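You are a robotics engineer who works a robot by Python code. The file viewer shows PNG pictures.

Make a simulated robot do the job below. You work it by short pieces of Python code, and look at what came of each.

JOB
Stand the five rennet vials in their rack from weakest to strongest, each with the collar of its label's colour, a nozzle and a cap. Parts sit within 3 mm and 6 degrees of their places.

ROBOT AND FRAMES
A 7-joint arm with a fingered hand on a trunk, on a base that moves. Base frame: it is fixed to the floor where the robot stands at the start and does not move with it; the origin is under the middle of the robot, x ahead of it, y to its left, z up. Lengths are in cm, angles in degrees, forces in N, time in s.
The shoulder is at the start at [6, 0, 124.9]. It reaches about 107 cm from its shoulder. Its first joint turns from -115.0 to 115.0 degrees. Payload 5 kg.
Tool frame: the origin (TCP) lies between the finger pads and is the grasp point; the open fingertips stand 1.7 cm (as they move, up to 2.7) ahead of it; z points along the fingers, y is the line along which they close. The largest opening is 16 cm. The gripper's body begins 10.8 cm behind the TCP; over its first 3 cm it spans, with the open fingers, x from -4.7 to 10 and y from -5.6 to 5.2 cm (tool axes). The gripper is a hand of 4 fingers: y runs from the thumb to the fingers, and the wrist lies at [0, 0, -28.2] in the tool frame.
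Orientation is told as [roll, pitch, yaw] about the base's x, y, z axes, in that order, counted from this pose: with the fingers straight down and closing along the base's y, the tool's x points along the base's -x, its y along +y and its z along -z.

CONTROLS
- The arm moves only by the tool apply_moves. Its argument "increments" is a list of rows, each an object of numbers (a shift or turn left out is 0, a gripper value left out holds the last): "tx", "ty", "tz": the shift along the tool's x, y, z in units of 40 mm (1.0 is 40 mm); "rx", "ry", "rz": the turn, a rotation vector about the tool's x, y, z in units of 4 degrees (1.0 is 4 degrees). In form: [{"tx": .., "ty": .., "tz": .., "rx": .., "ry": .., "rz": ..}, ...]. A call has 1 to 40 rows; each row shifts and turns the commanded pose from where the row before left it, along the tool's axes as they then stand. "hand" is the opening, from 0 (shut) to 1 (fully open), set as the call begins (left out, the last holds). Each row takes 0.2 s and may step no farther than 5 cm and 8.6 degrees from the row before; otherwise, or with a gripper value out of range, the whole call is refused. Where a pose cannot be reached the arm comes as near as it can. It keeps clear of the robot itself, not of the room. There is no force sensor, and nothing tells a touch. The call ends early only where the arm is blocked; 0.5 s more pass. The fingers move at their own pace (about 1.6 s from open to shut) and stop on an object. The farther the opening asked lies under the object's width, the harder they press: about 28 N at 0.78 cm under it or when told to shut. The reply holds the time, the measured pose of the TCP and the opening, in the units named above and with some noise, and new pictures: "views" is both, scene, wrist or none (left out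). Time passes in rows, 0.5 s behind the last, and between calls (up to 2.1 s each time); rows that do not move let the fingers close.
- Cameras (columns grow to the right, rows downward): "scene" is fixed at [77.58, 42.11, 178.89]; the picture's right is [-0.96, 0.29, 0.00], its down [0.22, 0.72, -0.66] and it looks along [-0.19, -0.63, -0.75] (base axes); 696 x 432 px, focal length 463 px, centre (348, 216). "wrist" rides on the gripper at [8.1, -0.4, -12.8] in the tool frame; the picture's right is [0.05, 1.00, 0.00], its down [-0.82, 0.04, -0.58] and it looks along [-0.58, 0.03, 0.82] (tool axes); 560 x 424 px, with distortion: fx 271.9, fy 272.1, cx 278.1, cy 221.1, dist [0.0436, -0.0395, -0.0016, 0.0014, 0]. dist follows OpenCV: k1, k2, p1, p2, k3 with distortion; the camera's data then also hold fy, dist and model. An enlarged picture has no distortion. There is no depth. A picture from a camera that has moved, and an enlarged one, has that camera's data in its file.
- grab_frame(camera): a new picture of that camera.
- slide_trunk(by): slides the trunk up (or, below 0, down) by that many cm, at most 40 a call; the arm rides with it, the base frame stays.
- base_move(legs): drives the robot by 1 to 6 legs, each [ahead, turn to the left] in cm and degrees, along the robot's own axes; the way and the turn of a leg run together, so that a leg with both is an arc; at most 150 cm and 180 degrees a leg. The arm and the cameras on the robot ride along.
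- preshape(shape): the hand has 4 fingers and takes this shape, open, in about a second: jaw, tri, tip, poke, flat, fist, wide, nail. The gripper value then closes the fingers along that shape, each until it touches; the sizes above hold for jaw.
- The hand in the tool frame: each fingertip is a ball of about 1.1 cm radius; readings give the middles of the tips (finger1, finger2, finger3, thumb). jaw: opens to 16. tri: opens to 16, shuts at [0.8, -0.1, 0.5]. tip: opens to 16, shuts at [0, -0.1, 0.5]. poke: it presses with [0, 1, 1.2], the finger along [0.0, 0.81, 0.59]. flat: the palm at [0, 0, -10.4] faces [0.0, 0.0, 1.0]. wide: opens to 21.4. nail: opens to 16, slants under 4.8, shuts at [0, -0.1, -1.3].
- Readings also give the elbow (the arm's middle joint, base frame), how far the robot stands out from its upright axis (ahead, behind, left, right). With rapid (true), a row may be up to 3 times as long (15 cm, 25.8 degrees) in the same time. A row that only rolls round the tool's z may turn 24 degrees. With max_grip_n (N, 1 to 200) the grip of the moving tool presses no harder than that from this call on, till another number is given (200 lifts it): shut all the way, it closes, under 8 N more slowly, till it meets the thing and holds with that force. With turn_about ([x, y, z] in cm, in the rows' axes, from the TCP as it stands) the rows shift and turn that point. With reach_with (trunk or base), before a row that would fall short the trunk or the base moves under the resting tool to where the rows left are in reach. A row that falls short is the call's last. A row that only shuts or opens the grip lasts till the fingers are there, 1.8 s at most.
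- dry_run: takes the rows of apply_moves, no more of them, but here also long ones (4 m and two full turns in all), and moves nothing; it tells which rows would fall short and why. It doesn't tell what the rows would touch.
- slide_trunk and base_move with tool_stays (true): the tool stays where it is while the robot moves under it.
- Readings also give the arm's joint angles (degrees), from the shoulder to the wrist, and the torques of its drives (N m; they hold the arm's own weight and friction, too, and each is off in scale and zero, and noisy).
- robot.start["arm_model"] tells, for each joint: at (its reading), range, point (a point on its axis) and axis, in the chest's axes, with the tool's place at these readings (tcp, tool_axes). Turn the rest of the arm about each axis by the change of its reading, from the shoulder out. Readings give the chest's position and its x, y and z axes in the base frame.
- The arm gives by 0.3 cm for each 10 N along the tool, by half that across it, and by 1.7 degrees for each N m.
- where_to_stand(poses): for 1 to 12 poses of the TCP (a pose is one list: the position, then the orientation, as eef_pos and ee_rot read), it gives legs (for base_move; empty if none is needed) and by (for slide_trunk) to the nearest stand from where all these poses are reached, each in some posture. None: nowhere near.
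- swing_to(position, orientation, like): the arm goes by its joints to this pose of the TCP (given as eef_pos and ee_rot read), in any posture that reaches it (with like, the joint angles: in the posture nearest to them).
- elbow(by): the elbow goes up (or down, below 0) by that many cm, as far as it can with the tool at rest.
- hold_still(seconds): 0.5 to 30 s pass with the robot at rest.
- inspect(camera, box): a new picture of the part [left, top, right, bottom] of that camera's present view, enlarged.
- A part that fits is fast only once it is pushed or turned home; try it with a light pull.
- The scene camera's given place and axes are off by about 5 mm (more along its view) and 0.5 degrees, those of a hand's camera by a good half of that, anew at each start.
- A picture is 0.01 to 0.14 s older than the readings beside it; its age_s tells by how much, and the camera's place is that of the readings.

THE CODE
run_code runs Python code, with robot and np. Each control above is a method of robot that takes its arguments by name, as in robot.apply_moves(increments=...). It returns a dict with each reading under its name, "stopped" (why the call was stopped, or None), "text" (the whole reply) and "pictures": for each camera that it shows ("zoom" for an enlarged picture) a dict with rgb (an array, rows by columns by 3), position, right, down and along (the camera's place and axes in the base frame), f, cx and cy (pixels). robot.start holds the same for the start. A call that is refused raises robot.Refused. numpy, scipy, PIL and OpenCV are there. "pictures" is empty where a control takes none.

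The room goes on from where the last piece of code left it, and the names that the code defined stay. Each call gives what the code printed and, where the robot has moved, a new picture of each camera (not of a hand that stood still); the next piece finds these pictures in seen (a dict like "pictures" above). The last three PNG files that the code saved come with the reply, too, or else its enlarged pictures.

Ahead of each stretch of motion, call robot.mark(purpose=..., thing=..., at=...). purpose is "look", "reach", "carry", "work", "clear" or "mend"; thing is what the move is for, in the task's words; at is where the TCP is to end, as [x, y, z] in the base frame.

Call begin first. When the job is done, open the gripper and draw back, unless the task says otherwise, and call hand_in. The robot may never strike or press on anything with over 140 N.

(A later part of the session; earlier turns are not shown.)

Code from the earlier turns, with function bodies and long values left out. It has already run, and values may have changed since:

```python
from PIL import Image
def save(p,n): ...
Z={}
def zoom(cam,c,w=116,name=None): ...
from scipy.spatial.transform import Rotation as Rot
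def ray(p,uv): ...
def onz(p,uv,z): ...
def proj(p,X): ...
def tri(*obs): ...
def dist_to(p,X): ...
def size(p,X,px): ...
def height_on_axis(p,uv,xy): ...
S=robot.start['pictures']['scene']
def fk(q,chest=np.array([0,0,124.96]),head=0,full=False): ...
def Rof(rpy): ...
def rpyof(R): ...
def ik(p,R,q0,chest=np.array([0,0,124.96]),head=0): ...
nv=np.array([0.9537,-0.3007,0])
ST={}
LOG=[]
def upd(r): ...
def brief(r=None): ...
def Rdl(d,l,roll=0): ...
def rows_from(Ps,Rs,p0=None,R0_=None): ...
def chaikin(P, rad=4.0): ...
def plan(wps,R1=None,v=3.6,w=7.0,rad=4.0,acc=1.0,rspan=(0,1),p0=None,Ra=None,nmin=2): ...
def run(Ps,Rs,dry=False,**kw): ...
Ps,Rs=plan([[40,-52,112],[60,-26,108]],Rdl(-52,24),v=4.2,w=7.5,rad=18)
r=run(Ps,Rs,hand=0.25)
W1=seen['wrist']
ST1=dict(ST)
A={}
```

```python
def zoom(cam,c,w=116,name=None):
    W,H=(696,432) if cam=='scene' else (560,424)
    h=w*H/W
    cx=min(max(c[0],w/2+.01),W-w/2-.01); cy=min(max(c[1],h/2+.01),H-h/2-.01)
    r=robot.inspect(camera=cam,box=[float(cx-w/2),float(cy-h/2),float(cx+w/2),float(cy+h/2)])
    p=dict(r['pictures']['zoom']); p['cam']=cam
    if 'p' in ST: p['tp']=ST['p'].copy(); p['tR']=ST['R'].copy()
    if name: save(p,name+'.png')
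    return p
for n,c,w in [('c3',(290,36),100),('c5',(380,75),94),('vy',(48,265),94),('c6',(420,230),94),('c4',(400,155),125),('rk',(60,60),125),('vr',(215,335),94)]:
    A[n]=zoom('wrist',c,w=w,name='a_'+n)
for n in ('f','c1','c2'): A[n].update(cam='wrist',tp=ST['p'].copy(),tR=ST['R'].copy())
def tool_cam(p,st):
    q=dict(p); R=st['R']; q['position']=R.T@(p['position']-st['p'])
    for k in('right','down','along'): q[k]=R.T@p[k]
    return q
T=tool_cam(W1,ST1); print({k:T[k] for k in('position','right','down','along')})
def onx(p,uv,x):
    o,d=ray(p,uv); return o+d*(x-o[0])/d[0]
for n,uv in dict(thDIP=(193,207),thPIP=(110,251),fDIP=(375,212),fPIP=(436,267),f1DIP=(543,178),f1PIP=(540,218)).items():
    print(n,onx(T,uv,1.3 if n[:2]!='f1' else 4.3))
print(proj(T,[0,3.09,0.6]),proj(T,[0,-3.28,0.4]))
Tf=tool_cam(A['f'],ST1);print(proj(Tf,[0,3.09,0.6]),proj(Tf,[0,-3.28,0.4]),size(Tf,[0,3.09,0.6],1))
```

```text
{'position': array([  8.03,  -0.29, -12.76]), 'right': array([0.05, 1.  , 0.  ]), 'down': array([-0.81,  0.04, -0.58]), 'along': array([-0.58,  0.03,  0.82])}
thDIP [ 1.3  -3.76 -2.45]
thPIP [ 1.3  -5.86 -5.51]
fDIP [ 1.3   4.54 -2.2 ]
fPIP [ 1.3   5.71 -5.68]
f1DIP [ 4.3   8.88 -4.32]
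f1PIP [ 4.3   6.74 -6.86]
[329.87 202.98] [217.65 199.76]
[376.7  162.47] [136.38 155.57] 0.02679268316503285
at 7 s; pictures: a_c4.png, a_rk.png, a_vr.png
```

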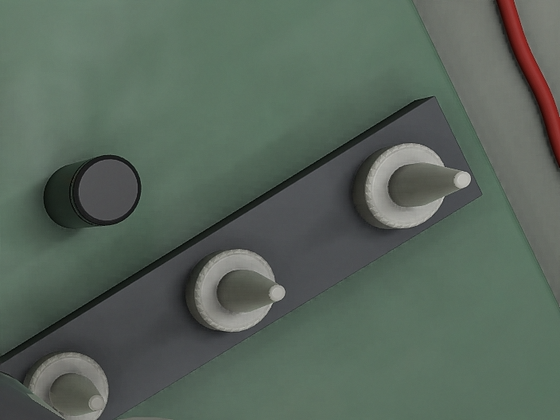

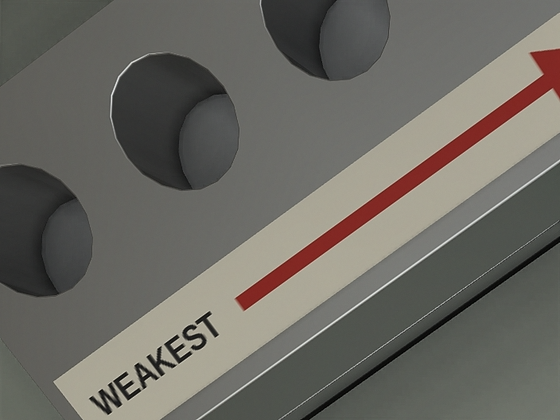

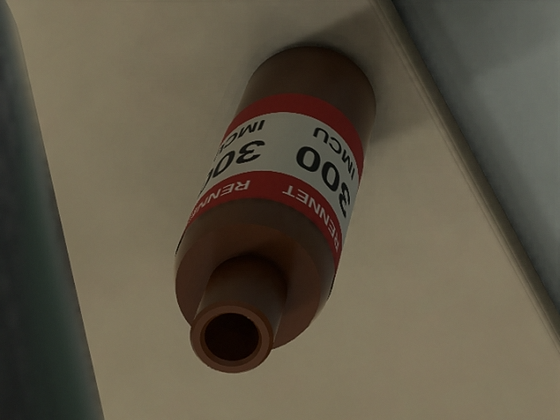

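```python
np.set_printoptions(precision=3,suppress=True,linewidth=160)
for i in range(3):
    r=robot.grab_frame(camera='wrist'); p=r['pictures']['wrist']
    print({k:v for k,v in r.items() if k not in('pictures',)}, p['position'],p['along'],p['right'])
print(W1['position'],W1['along'],W1['right'],A['vr']['position'])
T=tool_cam(W1,ST1); print({k:T[k] for k in('position','right','down','along')})
T0=tool_cam(robot.start['pictures']['wrist'],dict(p=np.array(robot.start['eef_pos']),R=Rof(robot.start['ee_rot']))); print({k:T0[k] for k in('position','right','down','along')})
T0=tool_cam(Z['w6'],dict(p=np.array(LOG[0]['eef_pos']),R=Rof(LOG[0]['ee_rot']))); print({k:T0[k] for k in('position','right','down','along')})
p,R=fk(ST['q'],np.array(ST['r']['chest position'])); print(p,rpyof(R))
```

```text
{'stopped': None, 'text': 'taken', 'taken': ''} [ 61.71 -27.47 122.92] [-0.147  0.133 -0.98 ] [-0.758 -0.652  0.025]
{'stopped': None, 'text': 'taken', 'taken': ''} [ 61.71 -27.47 122.92] [-0.147  0.133 -0.98 ] [-0.758 -0.652  0.025]
{'stopped': None, 'text': 'taken', 'taken': ''} [ 61.71 -27.47 122.92] [-0.147  0.133 -0.98 ] [-0.758 -0.652  0.025]
[ 61.71 -27.47 122.92] [-0.147  0.133 -0.98 ] [-0.758 -0.652  0.025] [ 61.71 -27.47 122.92]
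{'position': array([  8.027,  -0.285, -12.76 ]), 'right': array([0.052, 0.999, 0.001]), 'down': array([-0.815,  0.043, -0.578]), 'along': array([-0.577,  0.029,  0.816])}
{'position': array([  8.05 ,  -0.438, -12.701]), 'right': array([0.05 , 0.999, 0.001]), 'down': array([-0.816,  0.042, -0.577]), 'along': array([-0.576,  0.028,  0.817])}
{'position': array([  8.2  ,  -0.498, -12.611]), 'right': array([0.051, 0.999, 0.003]), 'down': array([-0.815,  0.043, -0.578]), 'along': array([-0.577,  0.027,  0.816])}
[ 59.92  -25.867 108.005] [  0.276  23.944 128.145]
at 7 s; pictures: none, as the robot has not moved
```

```python
src=r'''
import numpy as np, cv2
from scipy.ndimage import map_coordinates, gaussian_filter
from scipy.optimize import least_squares
from scipy.spatial.transform import Rotation as Rot
def camR(p):
    M=np.array([p['right'],p['down'],p['along']],float); U,_,V=np.linalg.svd(M); return U@V
def corrected(p,c):
    # c: 6 numbers, shift (cm) and turn (deg) in the camera's own axes
    q=dict(p); M=camR(p)
    q['position']=np.array(p['position'])+M.T@np.array(c[:3])
    M2=Rot.from_rotvec(np.radians(c[3:6])).as_matrix().T@M
    q['right'],q['down'],q['along']=M2
    return q
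def projN(p,X):
    v=np.asarray(X,float)-p['position']; z=v@p['along']
    x=v@p['right']/z; y=v@p['down']/z
    if p.get('dist') is not None:
        k1,k2,p1,p2,k3=p['dist']; r2=x*x+y*y; s=1+k1*r2+k2*r2*r2+k3*r2**3
        x,y=x*s+2*p1*x*y+p2*(r2+2*x*x), y*s+p1*(r2+2*y*y)+2*p2*x*y
    return np.stack([p['cx']+p['f']*x,p['cy']+p.get('fy',p['f'])*y],-1)
def frame(tilt): return Rot.from_rotvec([np.radians(tilt[0]),np.radians(tilt[1]),0]).as_matrix()
def pts3(prof,P,F,smp):
    i=smp[:,0].astype(int); t=smp[:,1:2]; ph=smp[:,2]
    rz=prof[i]*(1-t)+prof[np.minimum(i+1,len(prof)-1)]*t
    return P+np.stack([rz[:,0]*np.cos(ph),rz[:,0]*np.sin(ph),rz[:,1]],1)@F.T
_rc={}
def raster(prof):
    k=prof.round(3).tobytes()
    if k not in _rc:
        res=0.01; z0=prof[:,1].min()-0.1; R=prof[:,0].max()+0.1
        im=np.zeros((int((prof[:,1].max()+0.1-z0)/res)+1,2*int(R/res)+1),np.uint8); c=int(R/res)
        for s in(1,-1):
            cv2.fillPoly(im,[np.round(np.stack([c+s*prof[:,0]/res,(prof[:,1]-z0)/res],1)).astype(np.int32)],1)
        im=cv2.erode(im,np.ones((5,5),np.uint8))[:,c:]
        if len(_rc)>200: _rc.clear()
        _rc[k]=(im,z0,res)
    return _rc[k]
def hidden(X,C,solids,caps=()):
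    d=C-X; L=np.linalg.norm(d,axis=1); d=d/L[:,None]; h=np.zeros(len(X),bool)
    s=np.r_[np.arange(0.03,2,0.03),np.arange(2,16,0.08)]
    for prof,P,F in solids:
        im,z0,res=raster(prof)
        Y=((X-P)@F)[:,None,:]+(d@F)[:,None,:]*s[None,:,None]
        ri=(np.hypot(Y[...,0],Y[...,1])/res+.5).astype(int); zi=np.floor((Y[...,2]-z0)/res+.5).astype(int)
        ok=(ri<im.shape[1])&(zi>=0)&(zi<im.shape[0])
        h|=(im[np.clip(zi,0,im.shape[0]-1),np.minimum(ri,im.shape[1]-1)].astype(bool)&ok).any(1)
    for a,b,r in caps:
        for t in np.linspace(0,1,10):
            c=a*(1-t)+b*t; u=np.clip(((c-X)*d).sum(1),0,L)
            h|=np.linalg.norm(X+d*u[:,None]-c,axis=1)<r
    return h
def samples(p,prof,P,F,circ=None,sil=None,occ=(),caps=(),n=60,selfocc=True):
    C=np.array(p['position']); c=(C-P)@F; S=[]
    for i in (range(len(prof)) if circ is None else circ):
        if prof[i,0]>1e-6: S+=[(i,0,a,0) for a in np.linspace(0,2*np.pi,n,endpoint=False)]
    for i in (range(len(prof)-1) if sil is None else sil):
        (r0,z0),(r1,z1)=prof[i],prof[i+1]
        if z1-z0<0.3: continue
        k=(r1-r0)/(z1-z0); rr=r0+k*(c[2]-z0); D=np.hypot(c[0],c[1])
        if abs(rr)>=D*0.98: continue
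        for sg in(1,-1):
            a=np.arctan2(c[1],c[0])+sg*np.arccos(rr/D)
            m=max(3,int((z1-z0)*5*min(1,2*D/np.linalg.norm(c))))
            S+=[(i,t,a,1) for t in (np.arange(m)+.5)/m]
    S=np.array(S,float); X=pts3(prof,P,F,S)
    S2=S.copy(); S2[:,2]+=1e-3*(S[:,3]==0); S2[:,1]+=1e-3*(S[:,3]==1)
    uv=projN(p,X); t=projN(p,pts3(prof,P,F,S2))-uv; t/=np.linalg.norm(t,axis=1)[:,None]+1e-12
    H,W=p['rgb'].shape[:2]
    ok=~hidden(X,C,([(prof,P,F)] if selfocc else [])+list(occ),caps)&(uv[:,0]>3)&(uv[:,0]<W-4)&(uv[:,1]>3)&(uv[:,1]<H-4)
    return S[ok],uv[ok],np.stack([t[:,1],-t[:,0]],1)[ok]
def grads(p):
    if '_g' not in p:
        a=np.sqrt(np.asarray(p['rgb'],float)+4)*16
        p['_g']=[(gaussian_filter(a[...,c],1.0,order=(0,1)),gaussian_filter(a[...,c],1.0,order=(1,0))) for c in range(3)]
    return p['_g']
def gmag(p,uv,nr):
    m=0
    for gx,gy in grads(p):
        co=[uv[...,1]-0.5,uv[...,0]-0.5]
        m=m+(map_coordinates(gx,co,order=1)*nr[...,0]+map_coordinates(gy,co,order=1)*nr[...,1])**2
    return np.sqrt(m/3)
def shift_search(p,uv,nr,R,step=2):
    g=np.arange(-R,R+.1,step); D=np.stack(np.meshgrid(g,g),-1).reshape(-1,2)
    k=max(1,len(uv)//200)
    sc=np.sqrt(np.minimum(gmag(p,uv[None,::k]+D[:,None],nr[None,::k]),12)).mean(1)
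    return D[sc.argmax()]
def edges(p,uv,nr,R,thr=0.8):
    s=np.arange(-R-.5,R+.51,0.25); m=gmag(p,uv[:,None]+nr[:,None]*s[None,:,None],nr[:,None])
    pk=(m[:,1:-1]>=m[:,:-2])&(m[:,1:-1]>m[:,2:])
    sc=np.where(pk,np.sqrt(m[:,1:-1])*np.exp(-0.5*(s[1:-1]/(R*0.8))**2),0); j=sc.argmax(1)+1; i=np.arange(len(uv))
    a,b,c=m[i,j-1],m[i,j],m[i,j+1]; off=s[j]+0.25*np.clip(0.5*(a-c)/np.minimum(a-2*b+c,-1e-9),-1,1)
    ok=(sc.max(1)>0)&(b>thr)
    return uv+nr*off[:,None],ok,np.sqrt(np.clip(b/5,0.1,1))
def draw(p,uvs,scale=1):
    im=np.ascontiguousarray(np.clip((np.asarray(p['rgb'],float)/255)**0.7*255,0,255).astype(np.uint8))
    if scale!=1: im=cv2.resize(im,None,fx=scale,fy=scale,interpolation=cv2.INTER_CUBIC)
    cols=[(0,255,0),(255,0,255),(0,255,255),(255,255,0)]
    for k,uv in enumerate(uvs):
        for u,v in uv:
            x,y=int(u*scale),int(v*scale)
            if 0<=y<im.shape[0]-1 and 0<=x<im.shape[1]-1: im[y:y+1+(scale>1),x:x+1+(scale>1)]=cols[k%4]
    return im
'''
open('vis.py','w').write(src); exec(src)
DIM=dict(cR=1.4,cr=0.84,cH=1.5,kR=0.9,kH=3.3,fR=1.125,fH=0.8,nB=0.575,nT=0.2,nH=2.65,vR=1.6,vS=6.9,vr=1.3,vT=7.4,vN=0.8,vH=9.2,vh=0.55,hR=1.8,hD=2.0)
def prof(kind,D=None):
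    D=D or DIM; c=0.05
    if kind=='collar': a=[(D['cr'],0),(D['cR']-c,0),(D['cR'],c),(D['cR'],D['cH']-c),(D['cR']-c,D['cH']),(D['cr']+c,D['cH']),(D['cr'],D['cH']-c),(D['cr'],0)]
    if kind=='cap': a=[(0,0),(D['kR'],0),(D['kR'],D['kH']-0.12),(D['kR']-0.12,D['kH']),(0,D['kH'])]
    if kind=='noz': a=[(0,0),(D['fR'],0),(D['fR'],D['fH']-0.08),(D['fR']-0.08,D['fH']),(D['nB'],D['fH']),(D['nT'],D['fH']+D['nH']),(0,D['fH']+D['nH'])]
    if kind=='vial': a=[(0,0),(D['vR'],0),(D['vR'],D['vS']),(D['vr'],D['vT']),(D['vN'],D['vT']),(D['vN'],D['vH']-0.08),(D['vN']-0.08,D['vH']),(D['vh'],D['vH']),(D['vh'],D['vH']-2),(0,D['vH']-2)]
    if kind=='hole': a=[(0,-D['hD']-.3),(2.6,-D['hD']-.3),(2.6,0),(D['hR'],0),(D['hR'],-D['hD']),(0,-D['hD'])]
    return np.array(a,float)
CIRC=dict(collar=[2,3,4,5,7],cap=[1,2,3],noz=[1,2,4,5],vial=[1,2,3,4,5,7],hole=[3,4])
SIL=dict(collar=[2],cap=[1],noz=[1,4],vial=[1,4],hole=[])
OB={}
for k,xy in dict(cb=(64.78,-25.64),co=(61.82,-34.76),cr=(68.37,-35.89),cy=(76.44,-40.52),cp=(60.61,-45.27)).items(): OB[k]=['collar',np.r_[xy,86.6]]
for k,xy in dict(k1=(60.16,-22.66),k2=(56.6,-36.29),k3=(47.81,-30.21),k4=(41.87,-34.62),k5=(69.77,-44.04)).items(): OB[k]=['cap',np.r_[xy,86.6]]
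for k,xy in dict(n1=(56.49,-21.36),n2=(54.87,-26.55),n3=(53.25,-31.71),n4=(51.65,-36.88),n5=(50.03,-42.05)).items(): OB[k]=['noz',np.r_[xy,87.8]]
for k,xy in dict(vy=(77.23,-0.6),vp=(69.61,-3.96),vo=(62.73,5.92),vb=(56.13,14.09),vr=(55.18,-7.09)).items(): OB[k]=['vial',np.r_[xy,86.3]]
for k,xy in dict(h1=(95.37,-16.53),h2=(93.72,-21.73),h3=(92.05,-26.92),h4=(90.43,-32.19),h5=(88.81,-37.38)).items(): OB[k]=['hole',np.r_[xy,88.5]]
for k in Z: Z[k].setdefault('cam','wrist' if k[0]=='w' else 'scene')
VIEWS=[(Z['p1'],['cb','co','k1','k2','k3','n1','n2','n3']),(Z['p2'],['cp','k4','n4','n5']),(Z['p3'],['cy','cr','k5']),(Z['v1'],['vy','vp']),(Z['v2'],['vo','vb']),(Z['v3'],['vr']),(Z['rack'],['h1','h2','h3','h4','h5']),
 (Z['w1'],['n5','n4','cp','cr','k4']),(Z['w6'],['n5','n4','n3','cp','cr']),
 (A['c1'],['cr','co']),(A['c2'],['cb','k1','n1']),(A['c3'],['k5','cy']),(A['c5'],['cp']),(A['c4'],['k2','n4','n5']),(A['c6'],['k4']),(A['vr'],['vr']),(A['vy'],['vy']),(A['rk'],['h1','h2','h3'])]
I3=np.eye(3); SH={}
def sheet(ims,name,ncol=3,sz=(560,420)):
    ims=[cv2.resize(i,sz,interpolation=cv2.INTER_AREA) if i.shape[:2]!=(sz[1],sz[0]) else i for i in ims]
    while len(ims)%ncol: ims.append(np.zeros_like(ims[0]))
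    Image.fromarray(np.vstack([np.hstack(ims[i:i+ncol]) for i in range(0,len(ims),ncol)])).save(name+'.png')
ims=[]
for vi_,(p,ks) in enumerate(VIEWS):
    L=[]
    for k in ks:
        kind,P=OB[k]; s,uv,nr=samples(p,prof(kind),P,I3,CIRC[kind],SIL[kind])
        d=shift_search(p,uv,nr,8 if p['cam']=='scene' else 40,1 if p['cam']=='scene' else 2); SH[vi_,k]=d; L.append(uv+d)
    print(vi_,[(k,SH[vi_,k].tolist()) for k in ks]); ims.append(draw(p,L))
sheet(ims[7:13],'o1'); sheet(ims[13:],'o2')
```

```text
0 [('cb', [-1.0, 1.0]), ('co', [-1.0, 1.0]), ('k1', [0.0, 1.0]), ('k2', [0.0, -1.0]), ('k3', [1.0, -1.0]), ('n1', [0.0, -1.0]), ('n2', [0.0, -1.0]), ('n3', [-1.0, -1.0])]
1 [('cp', [0.0, 2.0]), ('k4', [0.0, -1.0]), ('n4', [-1.0, -1.0]), ('n5', [-1.0, -1.0])]
2 [('cy', [-1.0, 2.0]), ('cr', [-1.0, 3.0]), ('k5', [-1.0, -1.0])]
3 [('vy', [1.0, 0.0]), ('vp', [2.0, 2.0])]
4 [('vo', [0.0, 0.0]), ('vb', [1.0, -3.0])]
5 [('vr', [0.0, 7.0])]
6 [('h1', [1.0, 1.0]), ('h2', [1.0, 0.0]), ('h3', [0.0, 1.0]), ('h4', [1.0, 1.0]), ('h5', [1.0, 0.0])]
7 [('n5', [12.0, -4.0]), ('n4', [14.0, -2.0]), ('cp', [14.0, -2.0]), ('cr', [16.0, -2.0]), ('k4', [16.0, -6.0])]
8 [('n5', [16.0, -6.0]), ('n4', [16.0, -6.0]), ('n3', [18.0, -6.0]), ('cp', [18.0, -4.0]), ('cr', [20.0, -2.0])]
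9 [('cr', [36.0, 40.0]), ('co', [40.0, 40.0])]
10 [('cb', [34.0, 40.0]), ('k1', [34.0, 40.0]), ('n1', [20.0, 36.0])]
11 [('k5', [-32.0, 30.0]), ('cy', [34.0, 40.0])]
12 [('cp', [40.0, 40.0])]
13 [('k2', [32.0, 40.0]), ('n4', [16.0, 34.0]), ('n5', [14.0, 40.0])]
14 [('k4', [-34.0, 32.0])]
15 [('vr', [40.0, 8.0])]
16 [('vy', [32.0, 30.0])]
<string>:86: RuntimeWarning: Mean of empty slice.
numpy/_core/_methods.py:136: RuntimeWarning: invalid value encountered in divide
  ret = um.true_divide(
17 [('h1', [16.0, 40.0]), ('h2', [-8.0, 40.0]), ('h3', [-40.0, -40.0])]
at 7 s; pictures: o1.png, o2.png
```

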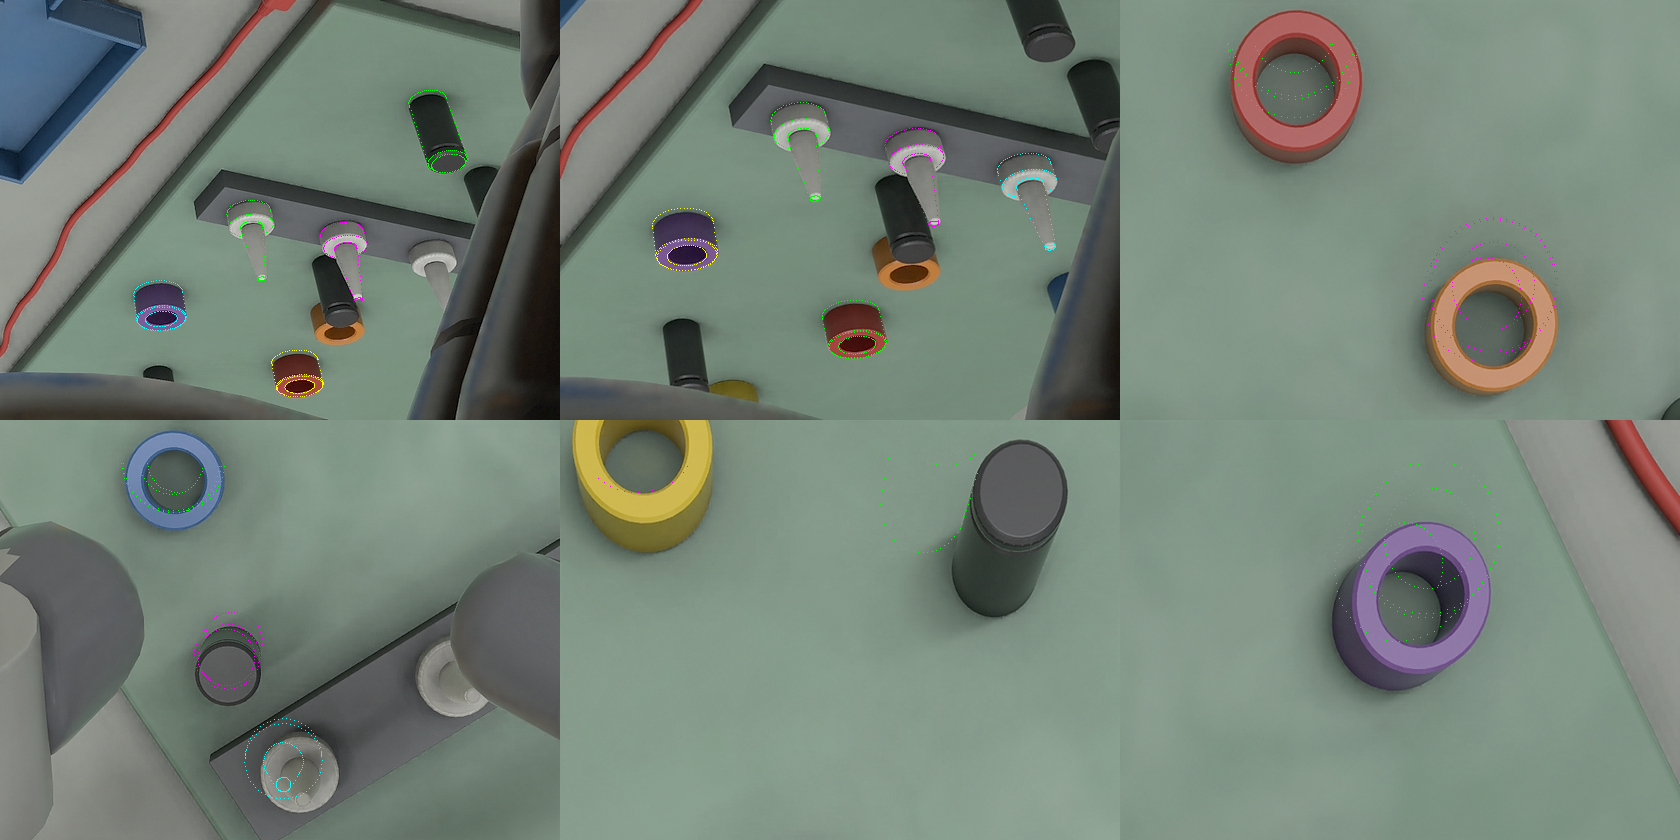

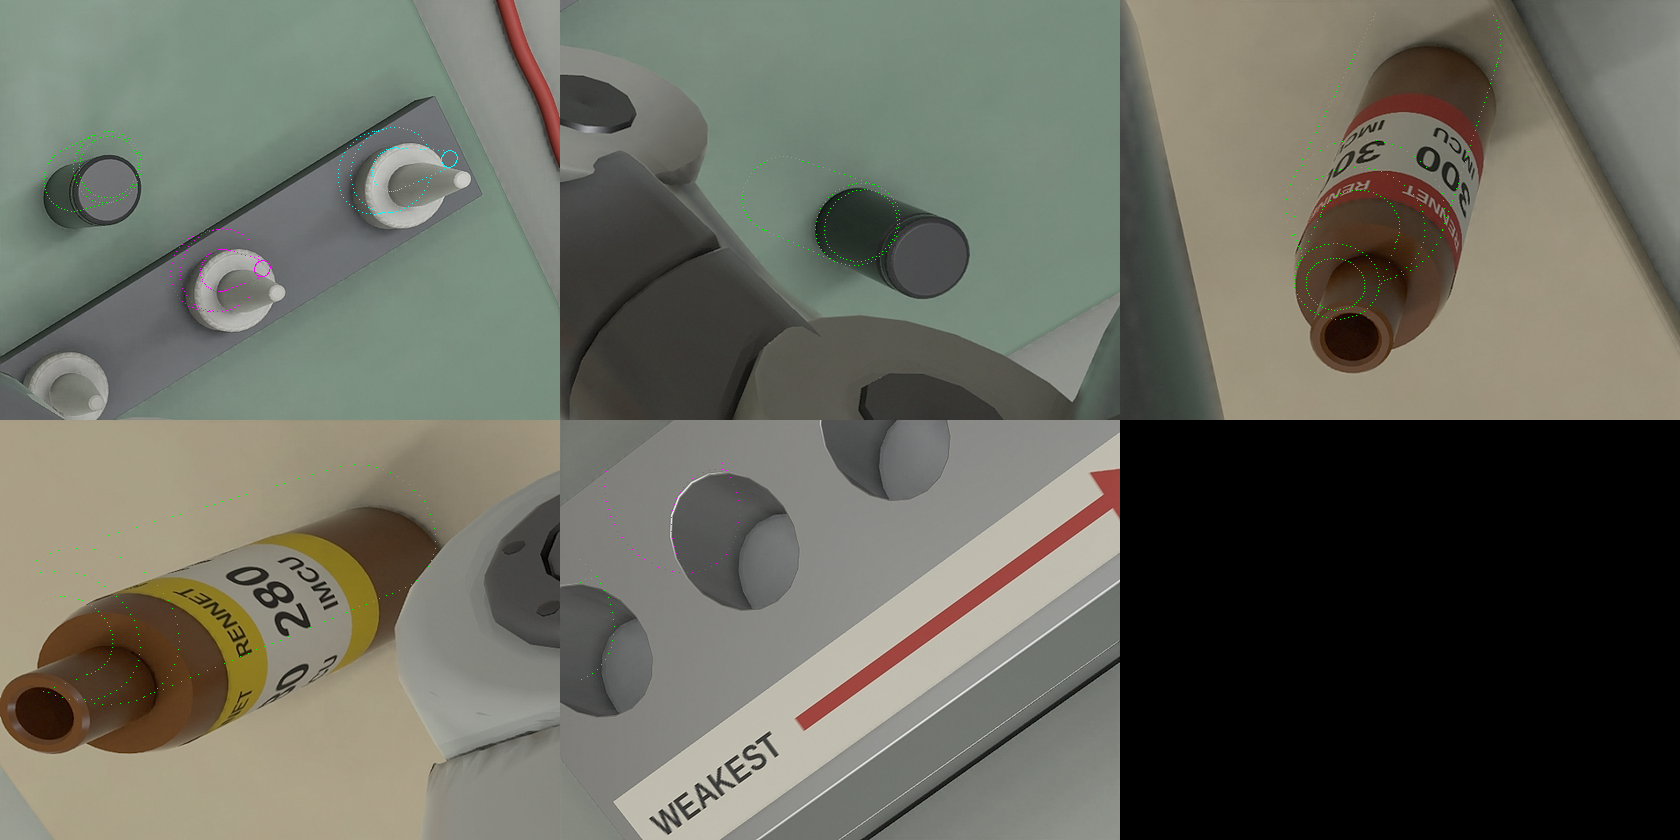

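```python
PO=[(Z['p1'],'cb',(147,279)),(Z['p1'],'co',(160.5,101)),(Z['p3'],'cr',(396,266)),(Z['p3'],'cy',(190.5,230)),(Z['p3'],'cp',(517.5,78)),
(Z['p1'],'k1',(275.5,283)),(Z['p1'],'k2',(266,23)),(Z['p1'],'k3',(504,79)),(Z['p2'],'k4',(598,187)),(Z['p3'],'k5',(321,114)),
(Z['p1'],'n1',(373,265)),(Z['p1'],'n2',(372.5,159)),(Z['p1'],'n3',(372,60)),(Z['p2'],'n4',(371,177)),(Z['p2'],'n5',(370.5,89)),
(Z['v1'],'vy',(230,224)),(Z['v1'],'vp',(433,74)),(Z['v2'],'vo',(208,53)),(Z['v2'],'vb',(499,236)),(Z['v3'],'vr',(382.5,167)),
(Z['rack'],'h1',(246,339)),(Z['rack'],'h2',(266,262)),(Z['rack'],'h3',(285,190)),(Z['rack'],'h4',(302,122)),(Z['rack'],'h5',(318,59)),
(Z['w1'],'n5',(262,277)),(Z['w1'],'n4',(358,296.5)),(Z['w1'],'cp',(162,317)),(Z['w1'],'cr',(299,383)),(Z['w1'],'k4',(447,161)),(Z['w1'],'k2',(342,316)),
(Z['w6'],'n5',(255,196)),(Z['w6'],'n4',(375,221)),(Z['w6'],'n3',(490,245)),(Z['w6'],'cp',(127,255)),(Z['w6'],'cr',(298,344)),
(A['c1'],'cr',(177,80)),(A['c1'],'co',(374,324)),(A['c2'],'cb',(174,60)),(A['c2'],'k1',(228,253)),(A['c2'],'n1',(303,380)),(A['c3'],'k5',(461,72)),(A['c5'],'cp',(301,178)),
(A['c4'],'k2',(106,190)),(A['c4'],'n4',(277,293)),(A['c4'],'n5',(462,179)),(A['c4'],'n3',(95,403)),(A['c6'],'k4',(368,254)),(A['vr'],'vr',(231,338)),(A['vy'],'vy',(44,292)),(A['rk'],'h2',(175,121))]
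keys=list(OB); TOP=dict(collar=1.5,cap=3.3,noz=3.45,vial=9.2,hole=0); kinds=list(TOP)
def unpack(x):
    return dict(scene=x[:6],wrist=x[6:12]),dict(zip(kinds,x[12:17])),dict(zip(keys,x[17:].reshape(-1,2)))
def res(x):
    C,zz,xy=unpack(x); R=[]
    for p,k,uv in PO: R+=list((projN(corrected(p,C[p['cam']]),np.r_[xy[k],zz[OB[k][0]]])-uv)/1.0)
    return np.r_[R,C['scene']/[.5,.5,1,.4,.4,.4],C['wrist']/[.3,.3,.4,.25,.25,.25]]
x0=np.r_[np.zeros(12),88.15,89.85,91.25,95.5,88.5,np.array([OB[k][1][:2] for k in keys]).ravel()]
s=least_squares(res,x0); CAL,zz,xy=unpack(s.x); print(CAL,zz,np.sqrt((s.fun[:-12]**2).mean()))
print(np.sqrt(np.diag(np.linalg.inv(s.jac.T@s.jac)))[:19])
for k in keys: OB[k][1]=np.r_[xy[k],zz[OB[k][0]]-TOP[OB[k][0]]]; print(k,OB[k][1])
print(s.fun[:-12].reshape(-1,2).round(1).tolist())
```

```text
{'scene': array([ 0.36 , -0.006,  0.307,  0.017,  0.452, -0.36 ]), 'wrist': array([-0.211, -0.378, -0.322,  0.17 , -0.002,  0.112])} {'collar': np.float64(88.05626260383256), 'cap': np.float64(89.77773115983032), 'noz': np.float64(91.16590860147714), 'vial': np.float64(95.30976858825635), 'hole': np.float64(88.4674646037938)} 0.55344701070658
[0.281 0.299 0.594 0.118 0.121 0.137 0.171 0.187 0.32  0.066 0.101 0.147 0.357 0.352 0.35  0.338 0.357 0.198 0.106]
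cb [ 63.502 -25.335  86.556]
co [ 60.547 -34.467  86.556]
cr [ 67.09  -35.426  86.556]
cy [ 75.126 -40.061  86.556]
cp [ 59.332 -44.849  86.556]
k1 [ 58.9   -22.334  86.478]
k2 [ 55.316 -35.997  86.478]
k3 [ 46.527 -29.999  86.478]
k4 [ 40.608 -34.464  86.478]
k5 [ 68.452 -43.622  86.478]
n1 [ 55.202 -21.148  87.716]
n2 [ 53.605 -26.314  87.716]
n3 [ 51.995 -31.493  87.716]
n4 [ 50.366 -36.686  87.716]
n5 [ 48.764 -41.873  87.716]
vy [75.892 -0.436 86.11 ]
vp [68.248 -3.748 86.11 ]
vo [61.451  6.009 86.11 ]
vb [54.856 14.187 86.11 ]
vr [54.002 -6.693 86.11 ]
h1 [ 93.963 -16.056  88.467]
h2 [ 92.338 -21.239  88.467]
h3 [ 90.661 -26.385  88.467]
h4 [ 89.045 -31.619  88.467]
h5 [ 87.43  -36.786  88.467]
[[-0.1, 0.1], [-0.6, -0.3], [0.1, 1.6], [0.0, 0.0], [0.1, 1.2], [0.2, 1.1], [0.4, -0.1], [0.0, 0.0], [-0.9, -0.1], [0.8, -0.7], [0.6, -0.6], [0.0, 0.0], [-0.4, -0.3], [0.2, -1.0], [-0.3, -1.1], [-0.2, -0.8], [0.0, -0.0], [0.0, -0.0], [0.0, -0.0], [0.3, 1.0], [0.0, 0.0], [-0.3, -0.2], [0.0, 0.0], [0.0, 0.0], [0.0, 0.0], [0.1, -0.3], [0.2, -0.9], [0.6, 0.3], [1.0, 2.5], [-1.2, -0.3], [0.4, 0.6], [-0.3, -0.1], [-0.5, -0.1], [0.2, 0.5], [0.7, -0.7], [-0.8, -1.1], [0.6, -0.3], [0.1, 0.3], [0.1, 0.0], [0.5, -0.5], [-0.5, -0.2], [-0.4, -0.2], [0.5, -0.7], [0.0, -0.2], [-0.8, 0.1], [-0.4, 0.3], [0.2, 0.3], [-0.1, 0.9], [0.3, -0.4], [-0.3, 0.4], [0.0, 0.1]]
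at 7 s; pictures: none, as the robot has not moved
```

```python
MOUNT=np.array([8.12,-0.43,-12.70])
MR=np.mean([np.array([t['right'],t['down'],t['along']]) for t in (T,T0,tool_cam(robot.start['pictures']['wrist'],dict(p=np.array(robot.start['eef_pos']),R=Rof(robot.start['ee_rot']))))],0)
U,_,V=np.linalg.svd(MR); MR=U@V
def pose_from_cam(p):
    R=camR(p).T@MR; return np.array(p['position'])-R@MOUNT,R
POSES=[]
def sync():
    p=robot.grab_frame(camera='wrist')['pictures']['wrist']
    ST['p'],ST['R']=pose_from_cam(p); ST['w']=p
    POSES.append((dict(position=p['position'],right=p['right'],down=p['down'],along=p['along']),ST['r']['eef_pos'],ST['r']['ee_rot']))
    return p
sync(); print(ST['p'],rpyof(ST['R']))
G=np.array([0,-0.1,0.5])
def tcp(Xg,R): return np.array(Xg,float)-R@G
LEAN=27
Rv=Rdl(-40,LEAN)
P1,R1=plan([np.r_[OB['vb'][1][:2]+[1,-8],104],tcp(np.r_[OB['vb'][1][:2],99.5],Rv)],Rv,rad=8)
P2,R2=plan([tcp(np.r_[OB['h1'][1][:2],100],Rv),tcp(np.r_[OB['h1'][1][:2],94.5],Rv),tcp(np.r_[OB['h5'][1][:2],95],Rv),tcp(np.r_[OB['h5'][1][:2],103],Rv)],Rv,p0=P1[-1],Ra=Rv,v=4.9,acc=5,rad=0.1)
run(np.r_[P1,P2],R1+R2,dry=True)
for h in('h1','h5'):
    q,e=ik(tcp(np.r_[OB[h][1][:2],94.5],Rv),Rv,np.array([10,60,0,45,0,35,100.]),np.array([5,0,124.9])); print(q,e)
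```

```text
[ 59.909 -26.007 108.019] [  0.369  23.964 128.155]
33 every row is in reach
fingertips at the last pose, as now bent (base frame): [[81.0, -47.5, 105.8], [85.5, -39.3, 102.8], [76.9, -44.1, 103.0], [89.5, -34.4, 103.0]]
[ -1.993  68.669 -18.45   52.267 -10.331  44.533 115.998] 0.00011183254891887691
[ 17.788  65.826 -11.463  56.587  -6.704  37.581  98.055] 2.592906662871999e-05
at 7 s; pictures: scene, wrist
```

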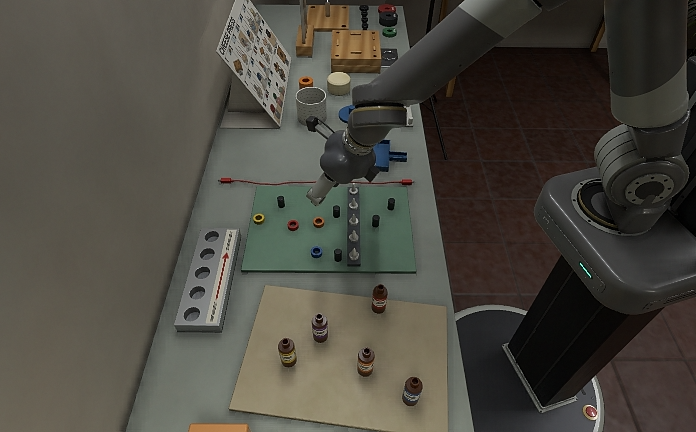

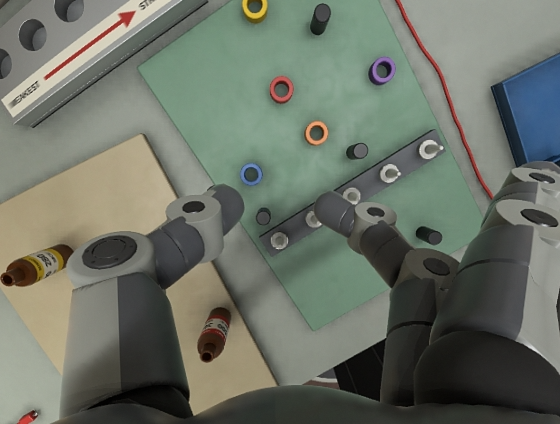

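```python
def CC(p): return corrected(p,CAL[p.get('cam','wrist')])
def intool(p):
    tp,tR=pose_from_cam(p); return tool_cam(CC(p),dict(p=tp,R=tR))
Tf=intool(A['f']); TW=intool(W1)
for h in (1.1,1.25,1.4):
    print(h,'th',onx(Tf,(86,176),h),onx(Tf,(102,262),-h),'f',onx(Tf,(475,185),h),onx(Tf,(455,250),-h))
for n,uv in dict(thDIP=(193,209),thPIP=(110,254),fDIP=(375,214),fPIP=(436,269),f1DIP=(543,180),f1PIP=(540,221)).items():
    X=onx(TW,uv,1.25 if n[:2]!='f1' else 4.25); print(n,X)
print('DIP dia',size(Tf,[1.25,-4,-2],116),size(Tf,[1.25,4,-2],88),'PIP',size(TW,[1.25,-6,-5],85))
def ball_outline(p,c,r,n=90):
    d=np.array(c)-p['position'];D=np.linalg.norm(d);d=d/D;a=np.cross(d,[0,1,0.1]);a/=np.linalg.norm(a);b=np.cross(d,a)
    t=np.linspace(0,2*np.pi,n)[:,None]; return projN(p,c-d*r*r/D+r*np.sqrt(1-r*r/D/D)*(a*np.cos(t)+b*np.sin(t)))
Tc=intool(A['c2'])
sheet([draw(A['f'],[ball_outline(Tf,np.array([0,3.09,0.6]),1.1),ball_outline(Tf,np.array([0,-3.28,0.4]),1.1)]),draw(A['c2'],[ball_outline(Tc,np.array([0,3.09,0.6]),1.1,200),ball_outline(Tc,np.array([0,-3.28,0.4]),1.1,200)])],'o1',2)
```

```text
1.1 th [ 1.1   -4.482 -1.339] [-1.1   -4.248 -1.823] f [ 1.1    4.736 -1.023] [-1.1    4.827 -0.821]
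1.25 th [ 1.25  -4.406 -1.567] [-1.25  -4.303 -1.655] f [ 1.25   4.628 -1.258] [-1.25   4.912 -0.637]
1.4 th [ 1.4   -4.33  -1.795] [-1.4   -4.358 -1.486] f [ 1.4    4.52  -1.492] [-1.4    4.997 -0.452]
thDIP [ 1.25  -4.461 -1.547]
thPIP [ 1.25  -6.731 -4.918]
fDIP [ 1.25   4.553 -1.314]
fPIP [ 1.25   5.822 -5.079]
f1DIP [ 4.25   9.9   -3.046]
f1PIP [ 4.25   7.403 -6.003]
DIP dia 2.5688031324036307 1.982234859654541 PIP 3.2548752279252793
at 7 s; pictures: o1.png
```

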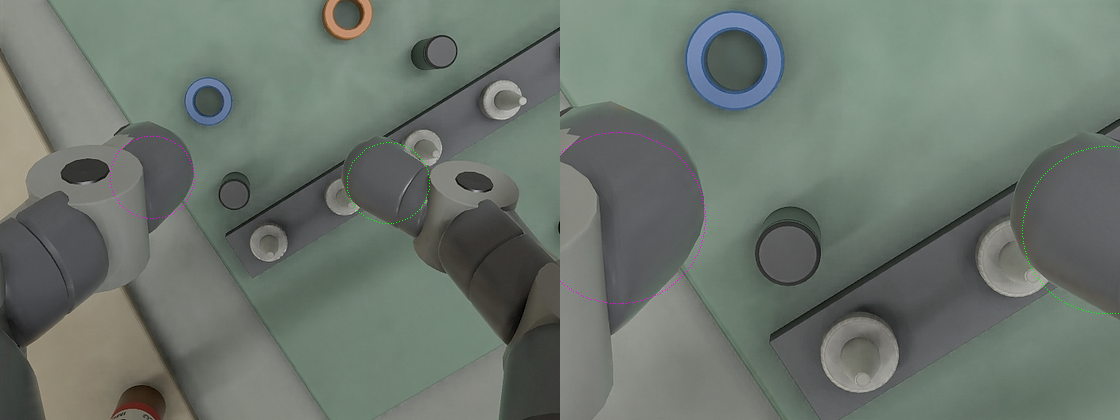

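```python
from scipy.ndimage import distance_transform_edt
def _sph(c,r,n=80):
    i=np.arange(n)+.5; ph=np.arccos(1-2*i/n); th=np.pi*(1+5**.5)*i
    return np.array(c)+r*np.stack([np.cos(th)*np.sin(ph),np.sin(th)*np.sin(ph),np.cos(ph)],1)
def _cyl(c,r,h):
    a=np.linspace(0,2*np.pi,24,endpoint=False)
    return np.vstack([np.array(c)+np.stack([0*a+x,rr*np.cos(a),rr*np.sin(a)],1) for x,rr in [(-h,r),(-h/2,r),(0,r),(h/2,r),(h,r),(-h-.15,r*.4),(h+.15,r*.4)]])
def joints(w):
    a=w/2; A_=np.array
    F=[[(A_([0,a+1.0,.6]),1.12),(A_([0,a+2.55,-1.25]),1.0),(A_([0,5.8-.45*(2.07-a),-5.08]),1.3),(A_([0,4.2,-10.4]),1.3)],
       [(A_([0,-a-1.3,.4]),1.25),(A_([0,-a-2.35,-1.55]),1.3),(A_([0,-6.7+.5*(2.07-a),-4.9]),1.6),(A_([0,-4.2,-10.4]),1.5)]]
    for x in(3,-3): F.append([(A_([x,12.2,-1.25]),1.15),(A_([x,9.9,-3.0]),1.0),(A_([x,7.4,-6.0]),1.3),(A_([x,4.2,-10.4]),1.3)])
    return F
def handpts(w):
    out=[]
    for F in joints(w):
        P=[_sph(*F[0]),_cyl(*F[1],1.3),_cyl(*F[2],1.4)]
        for i in range(3):
            for t in (.33,.66): P.append(_sph(F[i][0]*(1-t)+F[i+1][0]*t,1.12 if i<2 else 1.3,40))
        out.append(np.vstack(P))
    out.append(np.array([[x,y,z] for x in(-5,0,5) for y in(-5.6,0,5.2) for z in(-10.8,-16)]+[[10,y,-11] for y in(-2,2)]+[[-7.5,0,-15]]))
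    return out
def handcaps(p,w,pad=0.15):
    tp,tR=pose_from_cam(p); C=[]
    for F in joints(w):
        for i in range(3): C.append((tp+tR@F[i][0],tp+tR@F[i+1][0],(1.15 if i==0 else 1.3)+pad+(0.1 if F[0][0][1]<0 else 0)))
        for i in(1,2): C.append((tp+tR@(F[i][0]+[.8,0,0]),tp+tR@(F[i][0]-[.8,0,0]),F[i][1]+pad+.1))
    return C
_df={}
def dfield(kind):
    if kind not in _df:
        pr=prof(kind); res=.04; im=np.zeros((500,200),np.uint8)
        cv2.fillPoly(im,[np.round(np.stack([pr[:,0]/res,(pr[:,1]+5)/res],1)).astype(np.int32)],1)
        _df[kind]=distance_transform_edt(1-im)*res
    return _df[kind]
def clearance(p,R,w,obs):
    X=np.vstack(handpts(w))@R.T+p; best=(9,None)
    for k,(kind,P) in obs.items():
        if kind=='hole': continue
        r=np.hypot(*(X[:,:2]-P[:2]).T); z=X[:,2]-P[2]; m=(r<7.5)&(z>-4.5)&(z<14.5)
        if m.any():
            d=dfield(kind)[((z[m]+5)/.04).astype(int),(r[m]/.04).astype(int)].min()
            if d<best[0]: best=(round(float(d),2),k)
    wall=102.0-(X@nv).max()
    if wall<best[0]: best=(round(float(wall),2),'wall')
    return best
H=[OB['h%d'%i][1] for i in range(1,6)]; zb=86.4
def stack(i,lev):
    o={}; P=np.r_[H[i][:2],zb]
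    if lev>=1: o['v%d'%i]=('vial',P)
    if lev>=2: o['c%d'%i]=('collar',P+[0,0,7.4])
    if lev>=3: o['n%d'%i]=('noz',P+[0,0,9.2])
    if lev>=4: o['k%d'%i]=('cap',P+[0,0,10.0])
    return o
ops=dict(vial=(8.45,2.6),collar=(8.6,3.6),noz=(11.15,2.0),cap=(12.3,2.8))
for d in(-18,-30,-40,-48,-55,-62):
    R=Rdl(d,LEAN); out=[]
    for lv,(n,(h,w)) in enumerate(ops.items()):
        p=tcp(np.r_[H[2][:2],zb+h],R)
        o={**stack(0,lv+1),**stack(1,lv+1),**stack(3,lv),**stack(4,lv)}
        o2={**stack(0,4),**stack(1,4)}; o3={**stack(3,4),**stack(4,4)}
        out.append((n,clearance(p,R,w,o),clearance(p,R,w,o2)[0],clearance(p,R,w,o3)[0]))
    q,e=ik(tcp(np.r_[H[0][:2],94.8],R),R,np.array([10,60,0,45,0,35,100.]),np.array([5,0,124.9]))
    print(d,out,q.round(0),round(e,2))
```

```text
-18 [('vial', (0.4, 'v1'), 0.0, 0.0), ('collar', (0.0, 'c1'), 0.0, 0.0), ('noz', (0.79, 'n1'), 0.04, 0.0), ('cap', (0.13, 'k1'), 0.13, 0.04)] [ 7. 64. -5. 59. -9. 35. 91.] 0.0
-30 [('vial', (0.04, 'v1'), 0.0, 0.0), ('collar', (0.0, 'v1'), 0.0, 0.0), ('noz', (0.51, 'n1'), 0.0, 0.11), ('cap', (0.0, 'k1'), 0.0, 0.33)] [  2.  66. -13.  57.  -9.  39. 105.] 0.0
-40 [('vial', (0.0, 'v1'), 0.0, 0.36), ('collar', (0.0, 'v1'), 0.0, 0.24), ('noz', (0.2, 'n1'), 0.0, 0.68), ('cap', (0.0, 'k1'), 0.0, 0.72)] [ -2.  68. -18.  52. -10.  45. 116.] 0.0
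-48 [('vial', (0.08, 'v1'), 0.0, 0.92), ('collar', (0.0, 'c1'), 0.0, 0.76), ('noz', (0.28, 'n1'), 0.0, 1.24), ('cap', (0.0, 'k1'), 0.0, 1.23)] [ -4.  71. -22.  47. -12.  51. 124.] 0.0
-55 [('vial', (0.43, 'v1'), 0.0, 1.32), ('collar', (0.28, 'c1'), 0.0, 1.08), ('noz', (0.72, 'n1'), 0.0, 1.68), ('cap', (0.25, 'k1'), 0.25, 1.68)] [ -4.  74. -24.  41. -14.  58. 130.] 0.0
-62 [('vial', (0.87, 'v1'), 0.0, 1.6), ('collar', (0.57, 'c1'), 0.08, 1.4), ('noz', (1.13, 'n1'), 0.3, 2.16), ('cap', (0.7, 'k1'), 0.7, 2.08)] [ -4.  78. -25.  33. -17.  67. 134.] 0.0
at 7 s; pictures: none, as the robot has not moved
```

```python
def run(Ps,Rs,dry=False,quiet=False,**kw):
    rows=rows_from(Ps,Rs)
    if dry:
        t=robot.dry_run(increments=rows[:40])['text']; print(len(rows),t.split('\nfingertips')[0]); return t
    for i in range(0,len(rows),40):
        r=upd(robot.apply_moves(increments=rows[i:i+40],**kw))
        if r['stopped']: print('STOPPED',r['stopped']); break
    sync(); ST['goal']=(Ps[-1],Rs[-1])
    if not quiet: print('n',len(rows),'err',(ST['p']-Ps[-1]),np.degrees(Rot.from_matrix(ST['R']@Rs[-1].T).as_rotvec()),'w',r['width'],'q',r['joint angles'])
    return r
def pathclear(Ps,Rs,w,obs):
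    return min((clearance(p,R,w,obs)+(i,) for i,(p,R) in enumerate(zip(Ps,Rs))),key=lambda t:t[0])
Rv=Rdl(-45,LEAN)
Ps,Rs=plan([np.r_[OB['vb'][1][:2]+[0.5,-3],104],tcp(np.r_[OB['vb'][1][:2],98.5],Rv)],Rv,rad=6)
print(pathclear(Ps,Rs,4.1,OB))
robot.mark(purpose='reach',thing='blue rennet vial (160)',at=tcp(np.r_[OB['vb'][1][:2],94.6],Rv).tolist())
r=run(Ps,Rs); brief()
def wz(X,w=94,name=None):
    return zoom('wrist',projN(CC(ST['w']),np.array(X,float)),w=w,name=name)
def sz(X,w=116,name=None):
    return zoom('scene',projN(corrected(S,CAL['scene']),np.array(X,float)),w=w,name=name)
B={}
B['vb']=wz(OB['vb'][1]+[0,0,7.5],name='b_vb'); B['vo']=wz(OB['vo'][1]+[0,0,6],w=140,name='b_vo'); B['s']=sz(OB['vb'][1]+[0,0,10],w=174,name='b_s')
```

```text
(2.83, 'vb', 15)
n 16 err [ 0.292 -0.005 -0.256] [-0.137 -0.3   -0.116] w 4.15 q [-73.7, 36.4, -45.4, 127.0, -11.3, 24.1, 169.5]
t 11.4 pos [54.99, 14.28, 98.75] rot [-0.1, 27.1, 134.9] w 4.15 stop None 
  tips [0.0, 3.09, 0.6] [0.0, -3.28, 0.4] q [-73.7, 36.4, -45.4, 127.0, -11.3, 24.1, 169.5] chest [5.06, -0.01, 124.82]
at 12 s; pictures: scene, wrist, b_vb.png, b_vo.png, b_s.png
```

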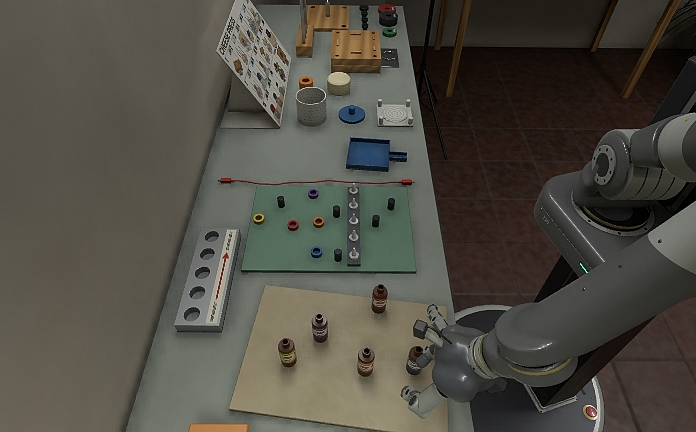

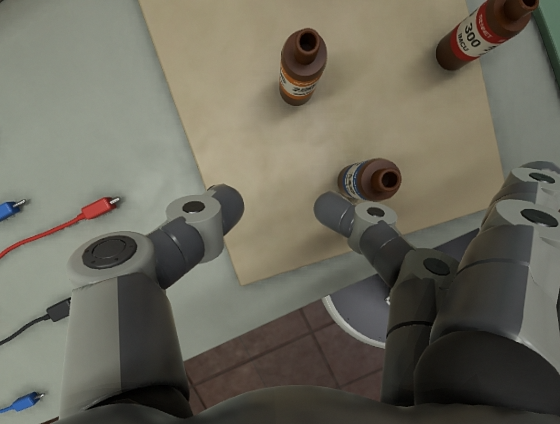

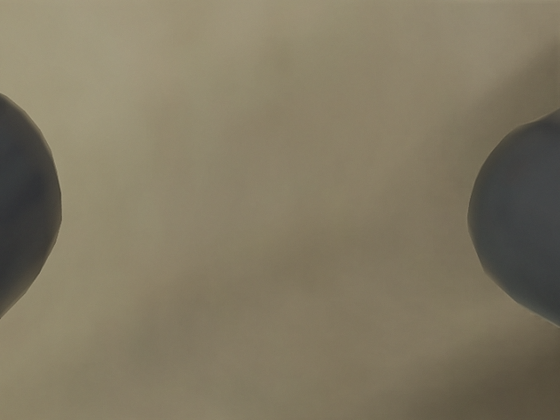

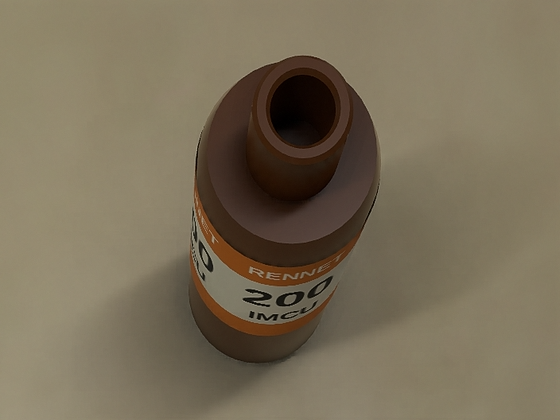

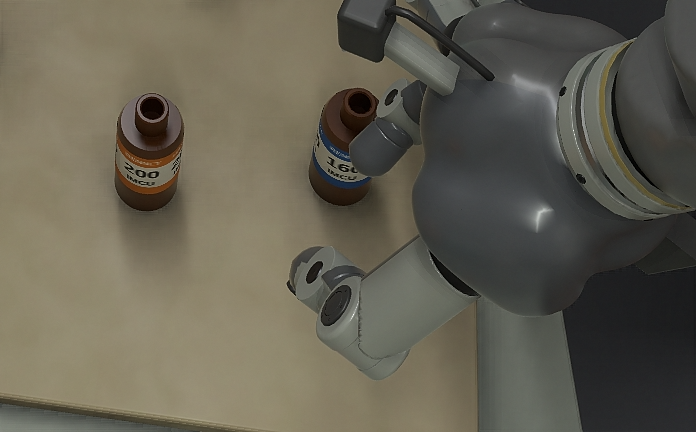

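```python
Wc=CC(ST['w']); Sc=corrected(S,CAL['scene'])
print(tri((Wc,(389,180)),(CC(B['s']),(359,101))))
OB['vb'][1][:2]=tri((Wc,(389,180)),(CC(B['s']),(359,101)))[0][:2]
B['vb']=zoom('wrist',(368,180),w=100,name='b_vb')
B['vr']=zoom('wrist',(487,38),w=125,name='b_vr')
B['tips']=zoom('wrist',(278,205),w=170)
a=np.asarray(seen['scene']['rgb'],float); b=np.asarray(S['rgb'],float)
Image.fromarray(np.clip(np.abs(a-b)*4,0,255).astype('uint8')).save('diff.png')
print(ST['p'],rpyof(ST['R']))
```

```text
(array([47.68,  3.12, 81.66]), [0.01, 0.01])
[54.917 14.272 98.689] [ -0.13   27.309 134.825]
at 12 s; pictures: b_vb.png, b_vr.png, diff.png
```

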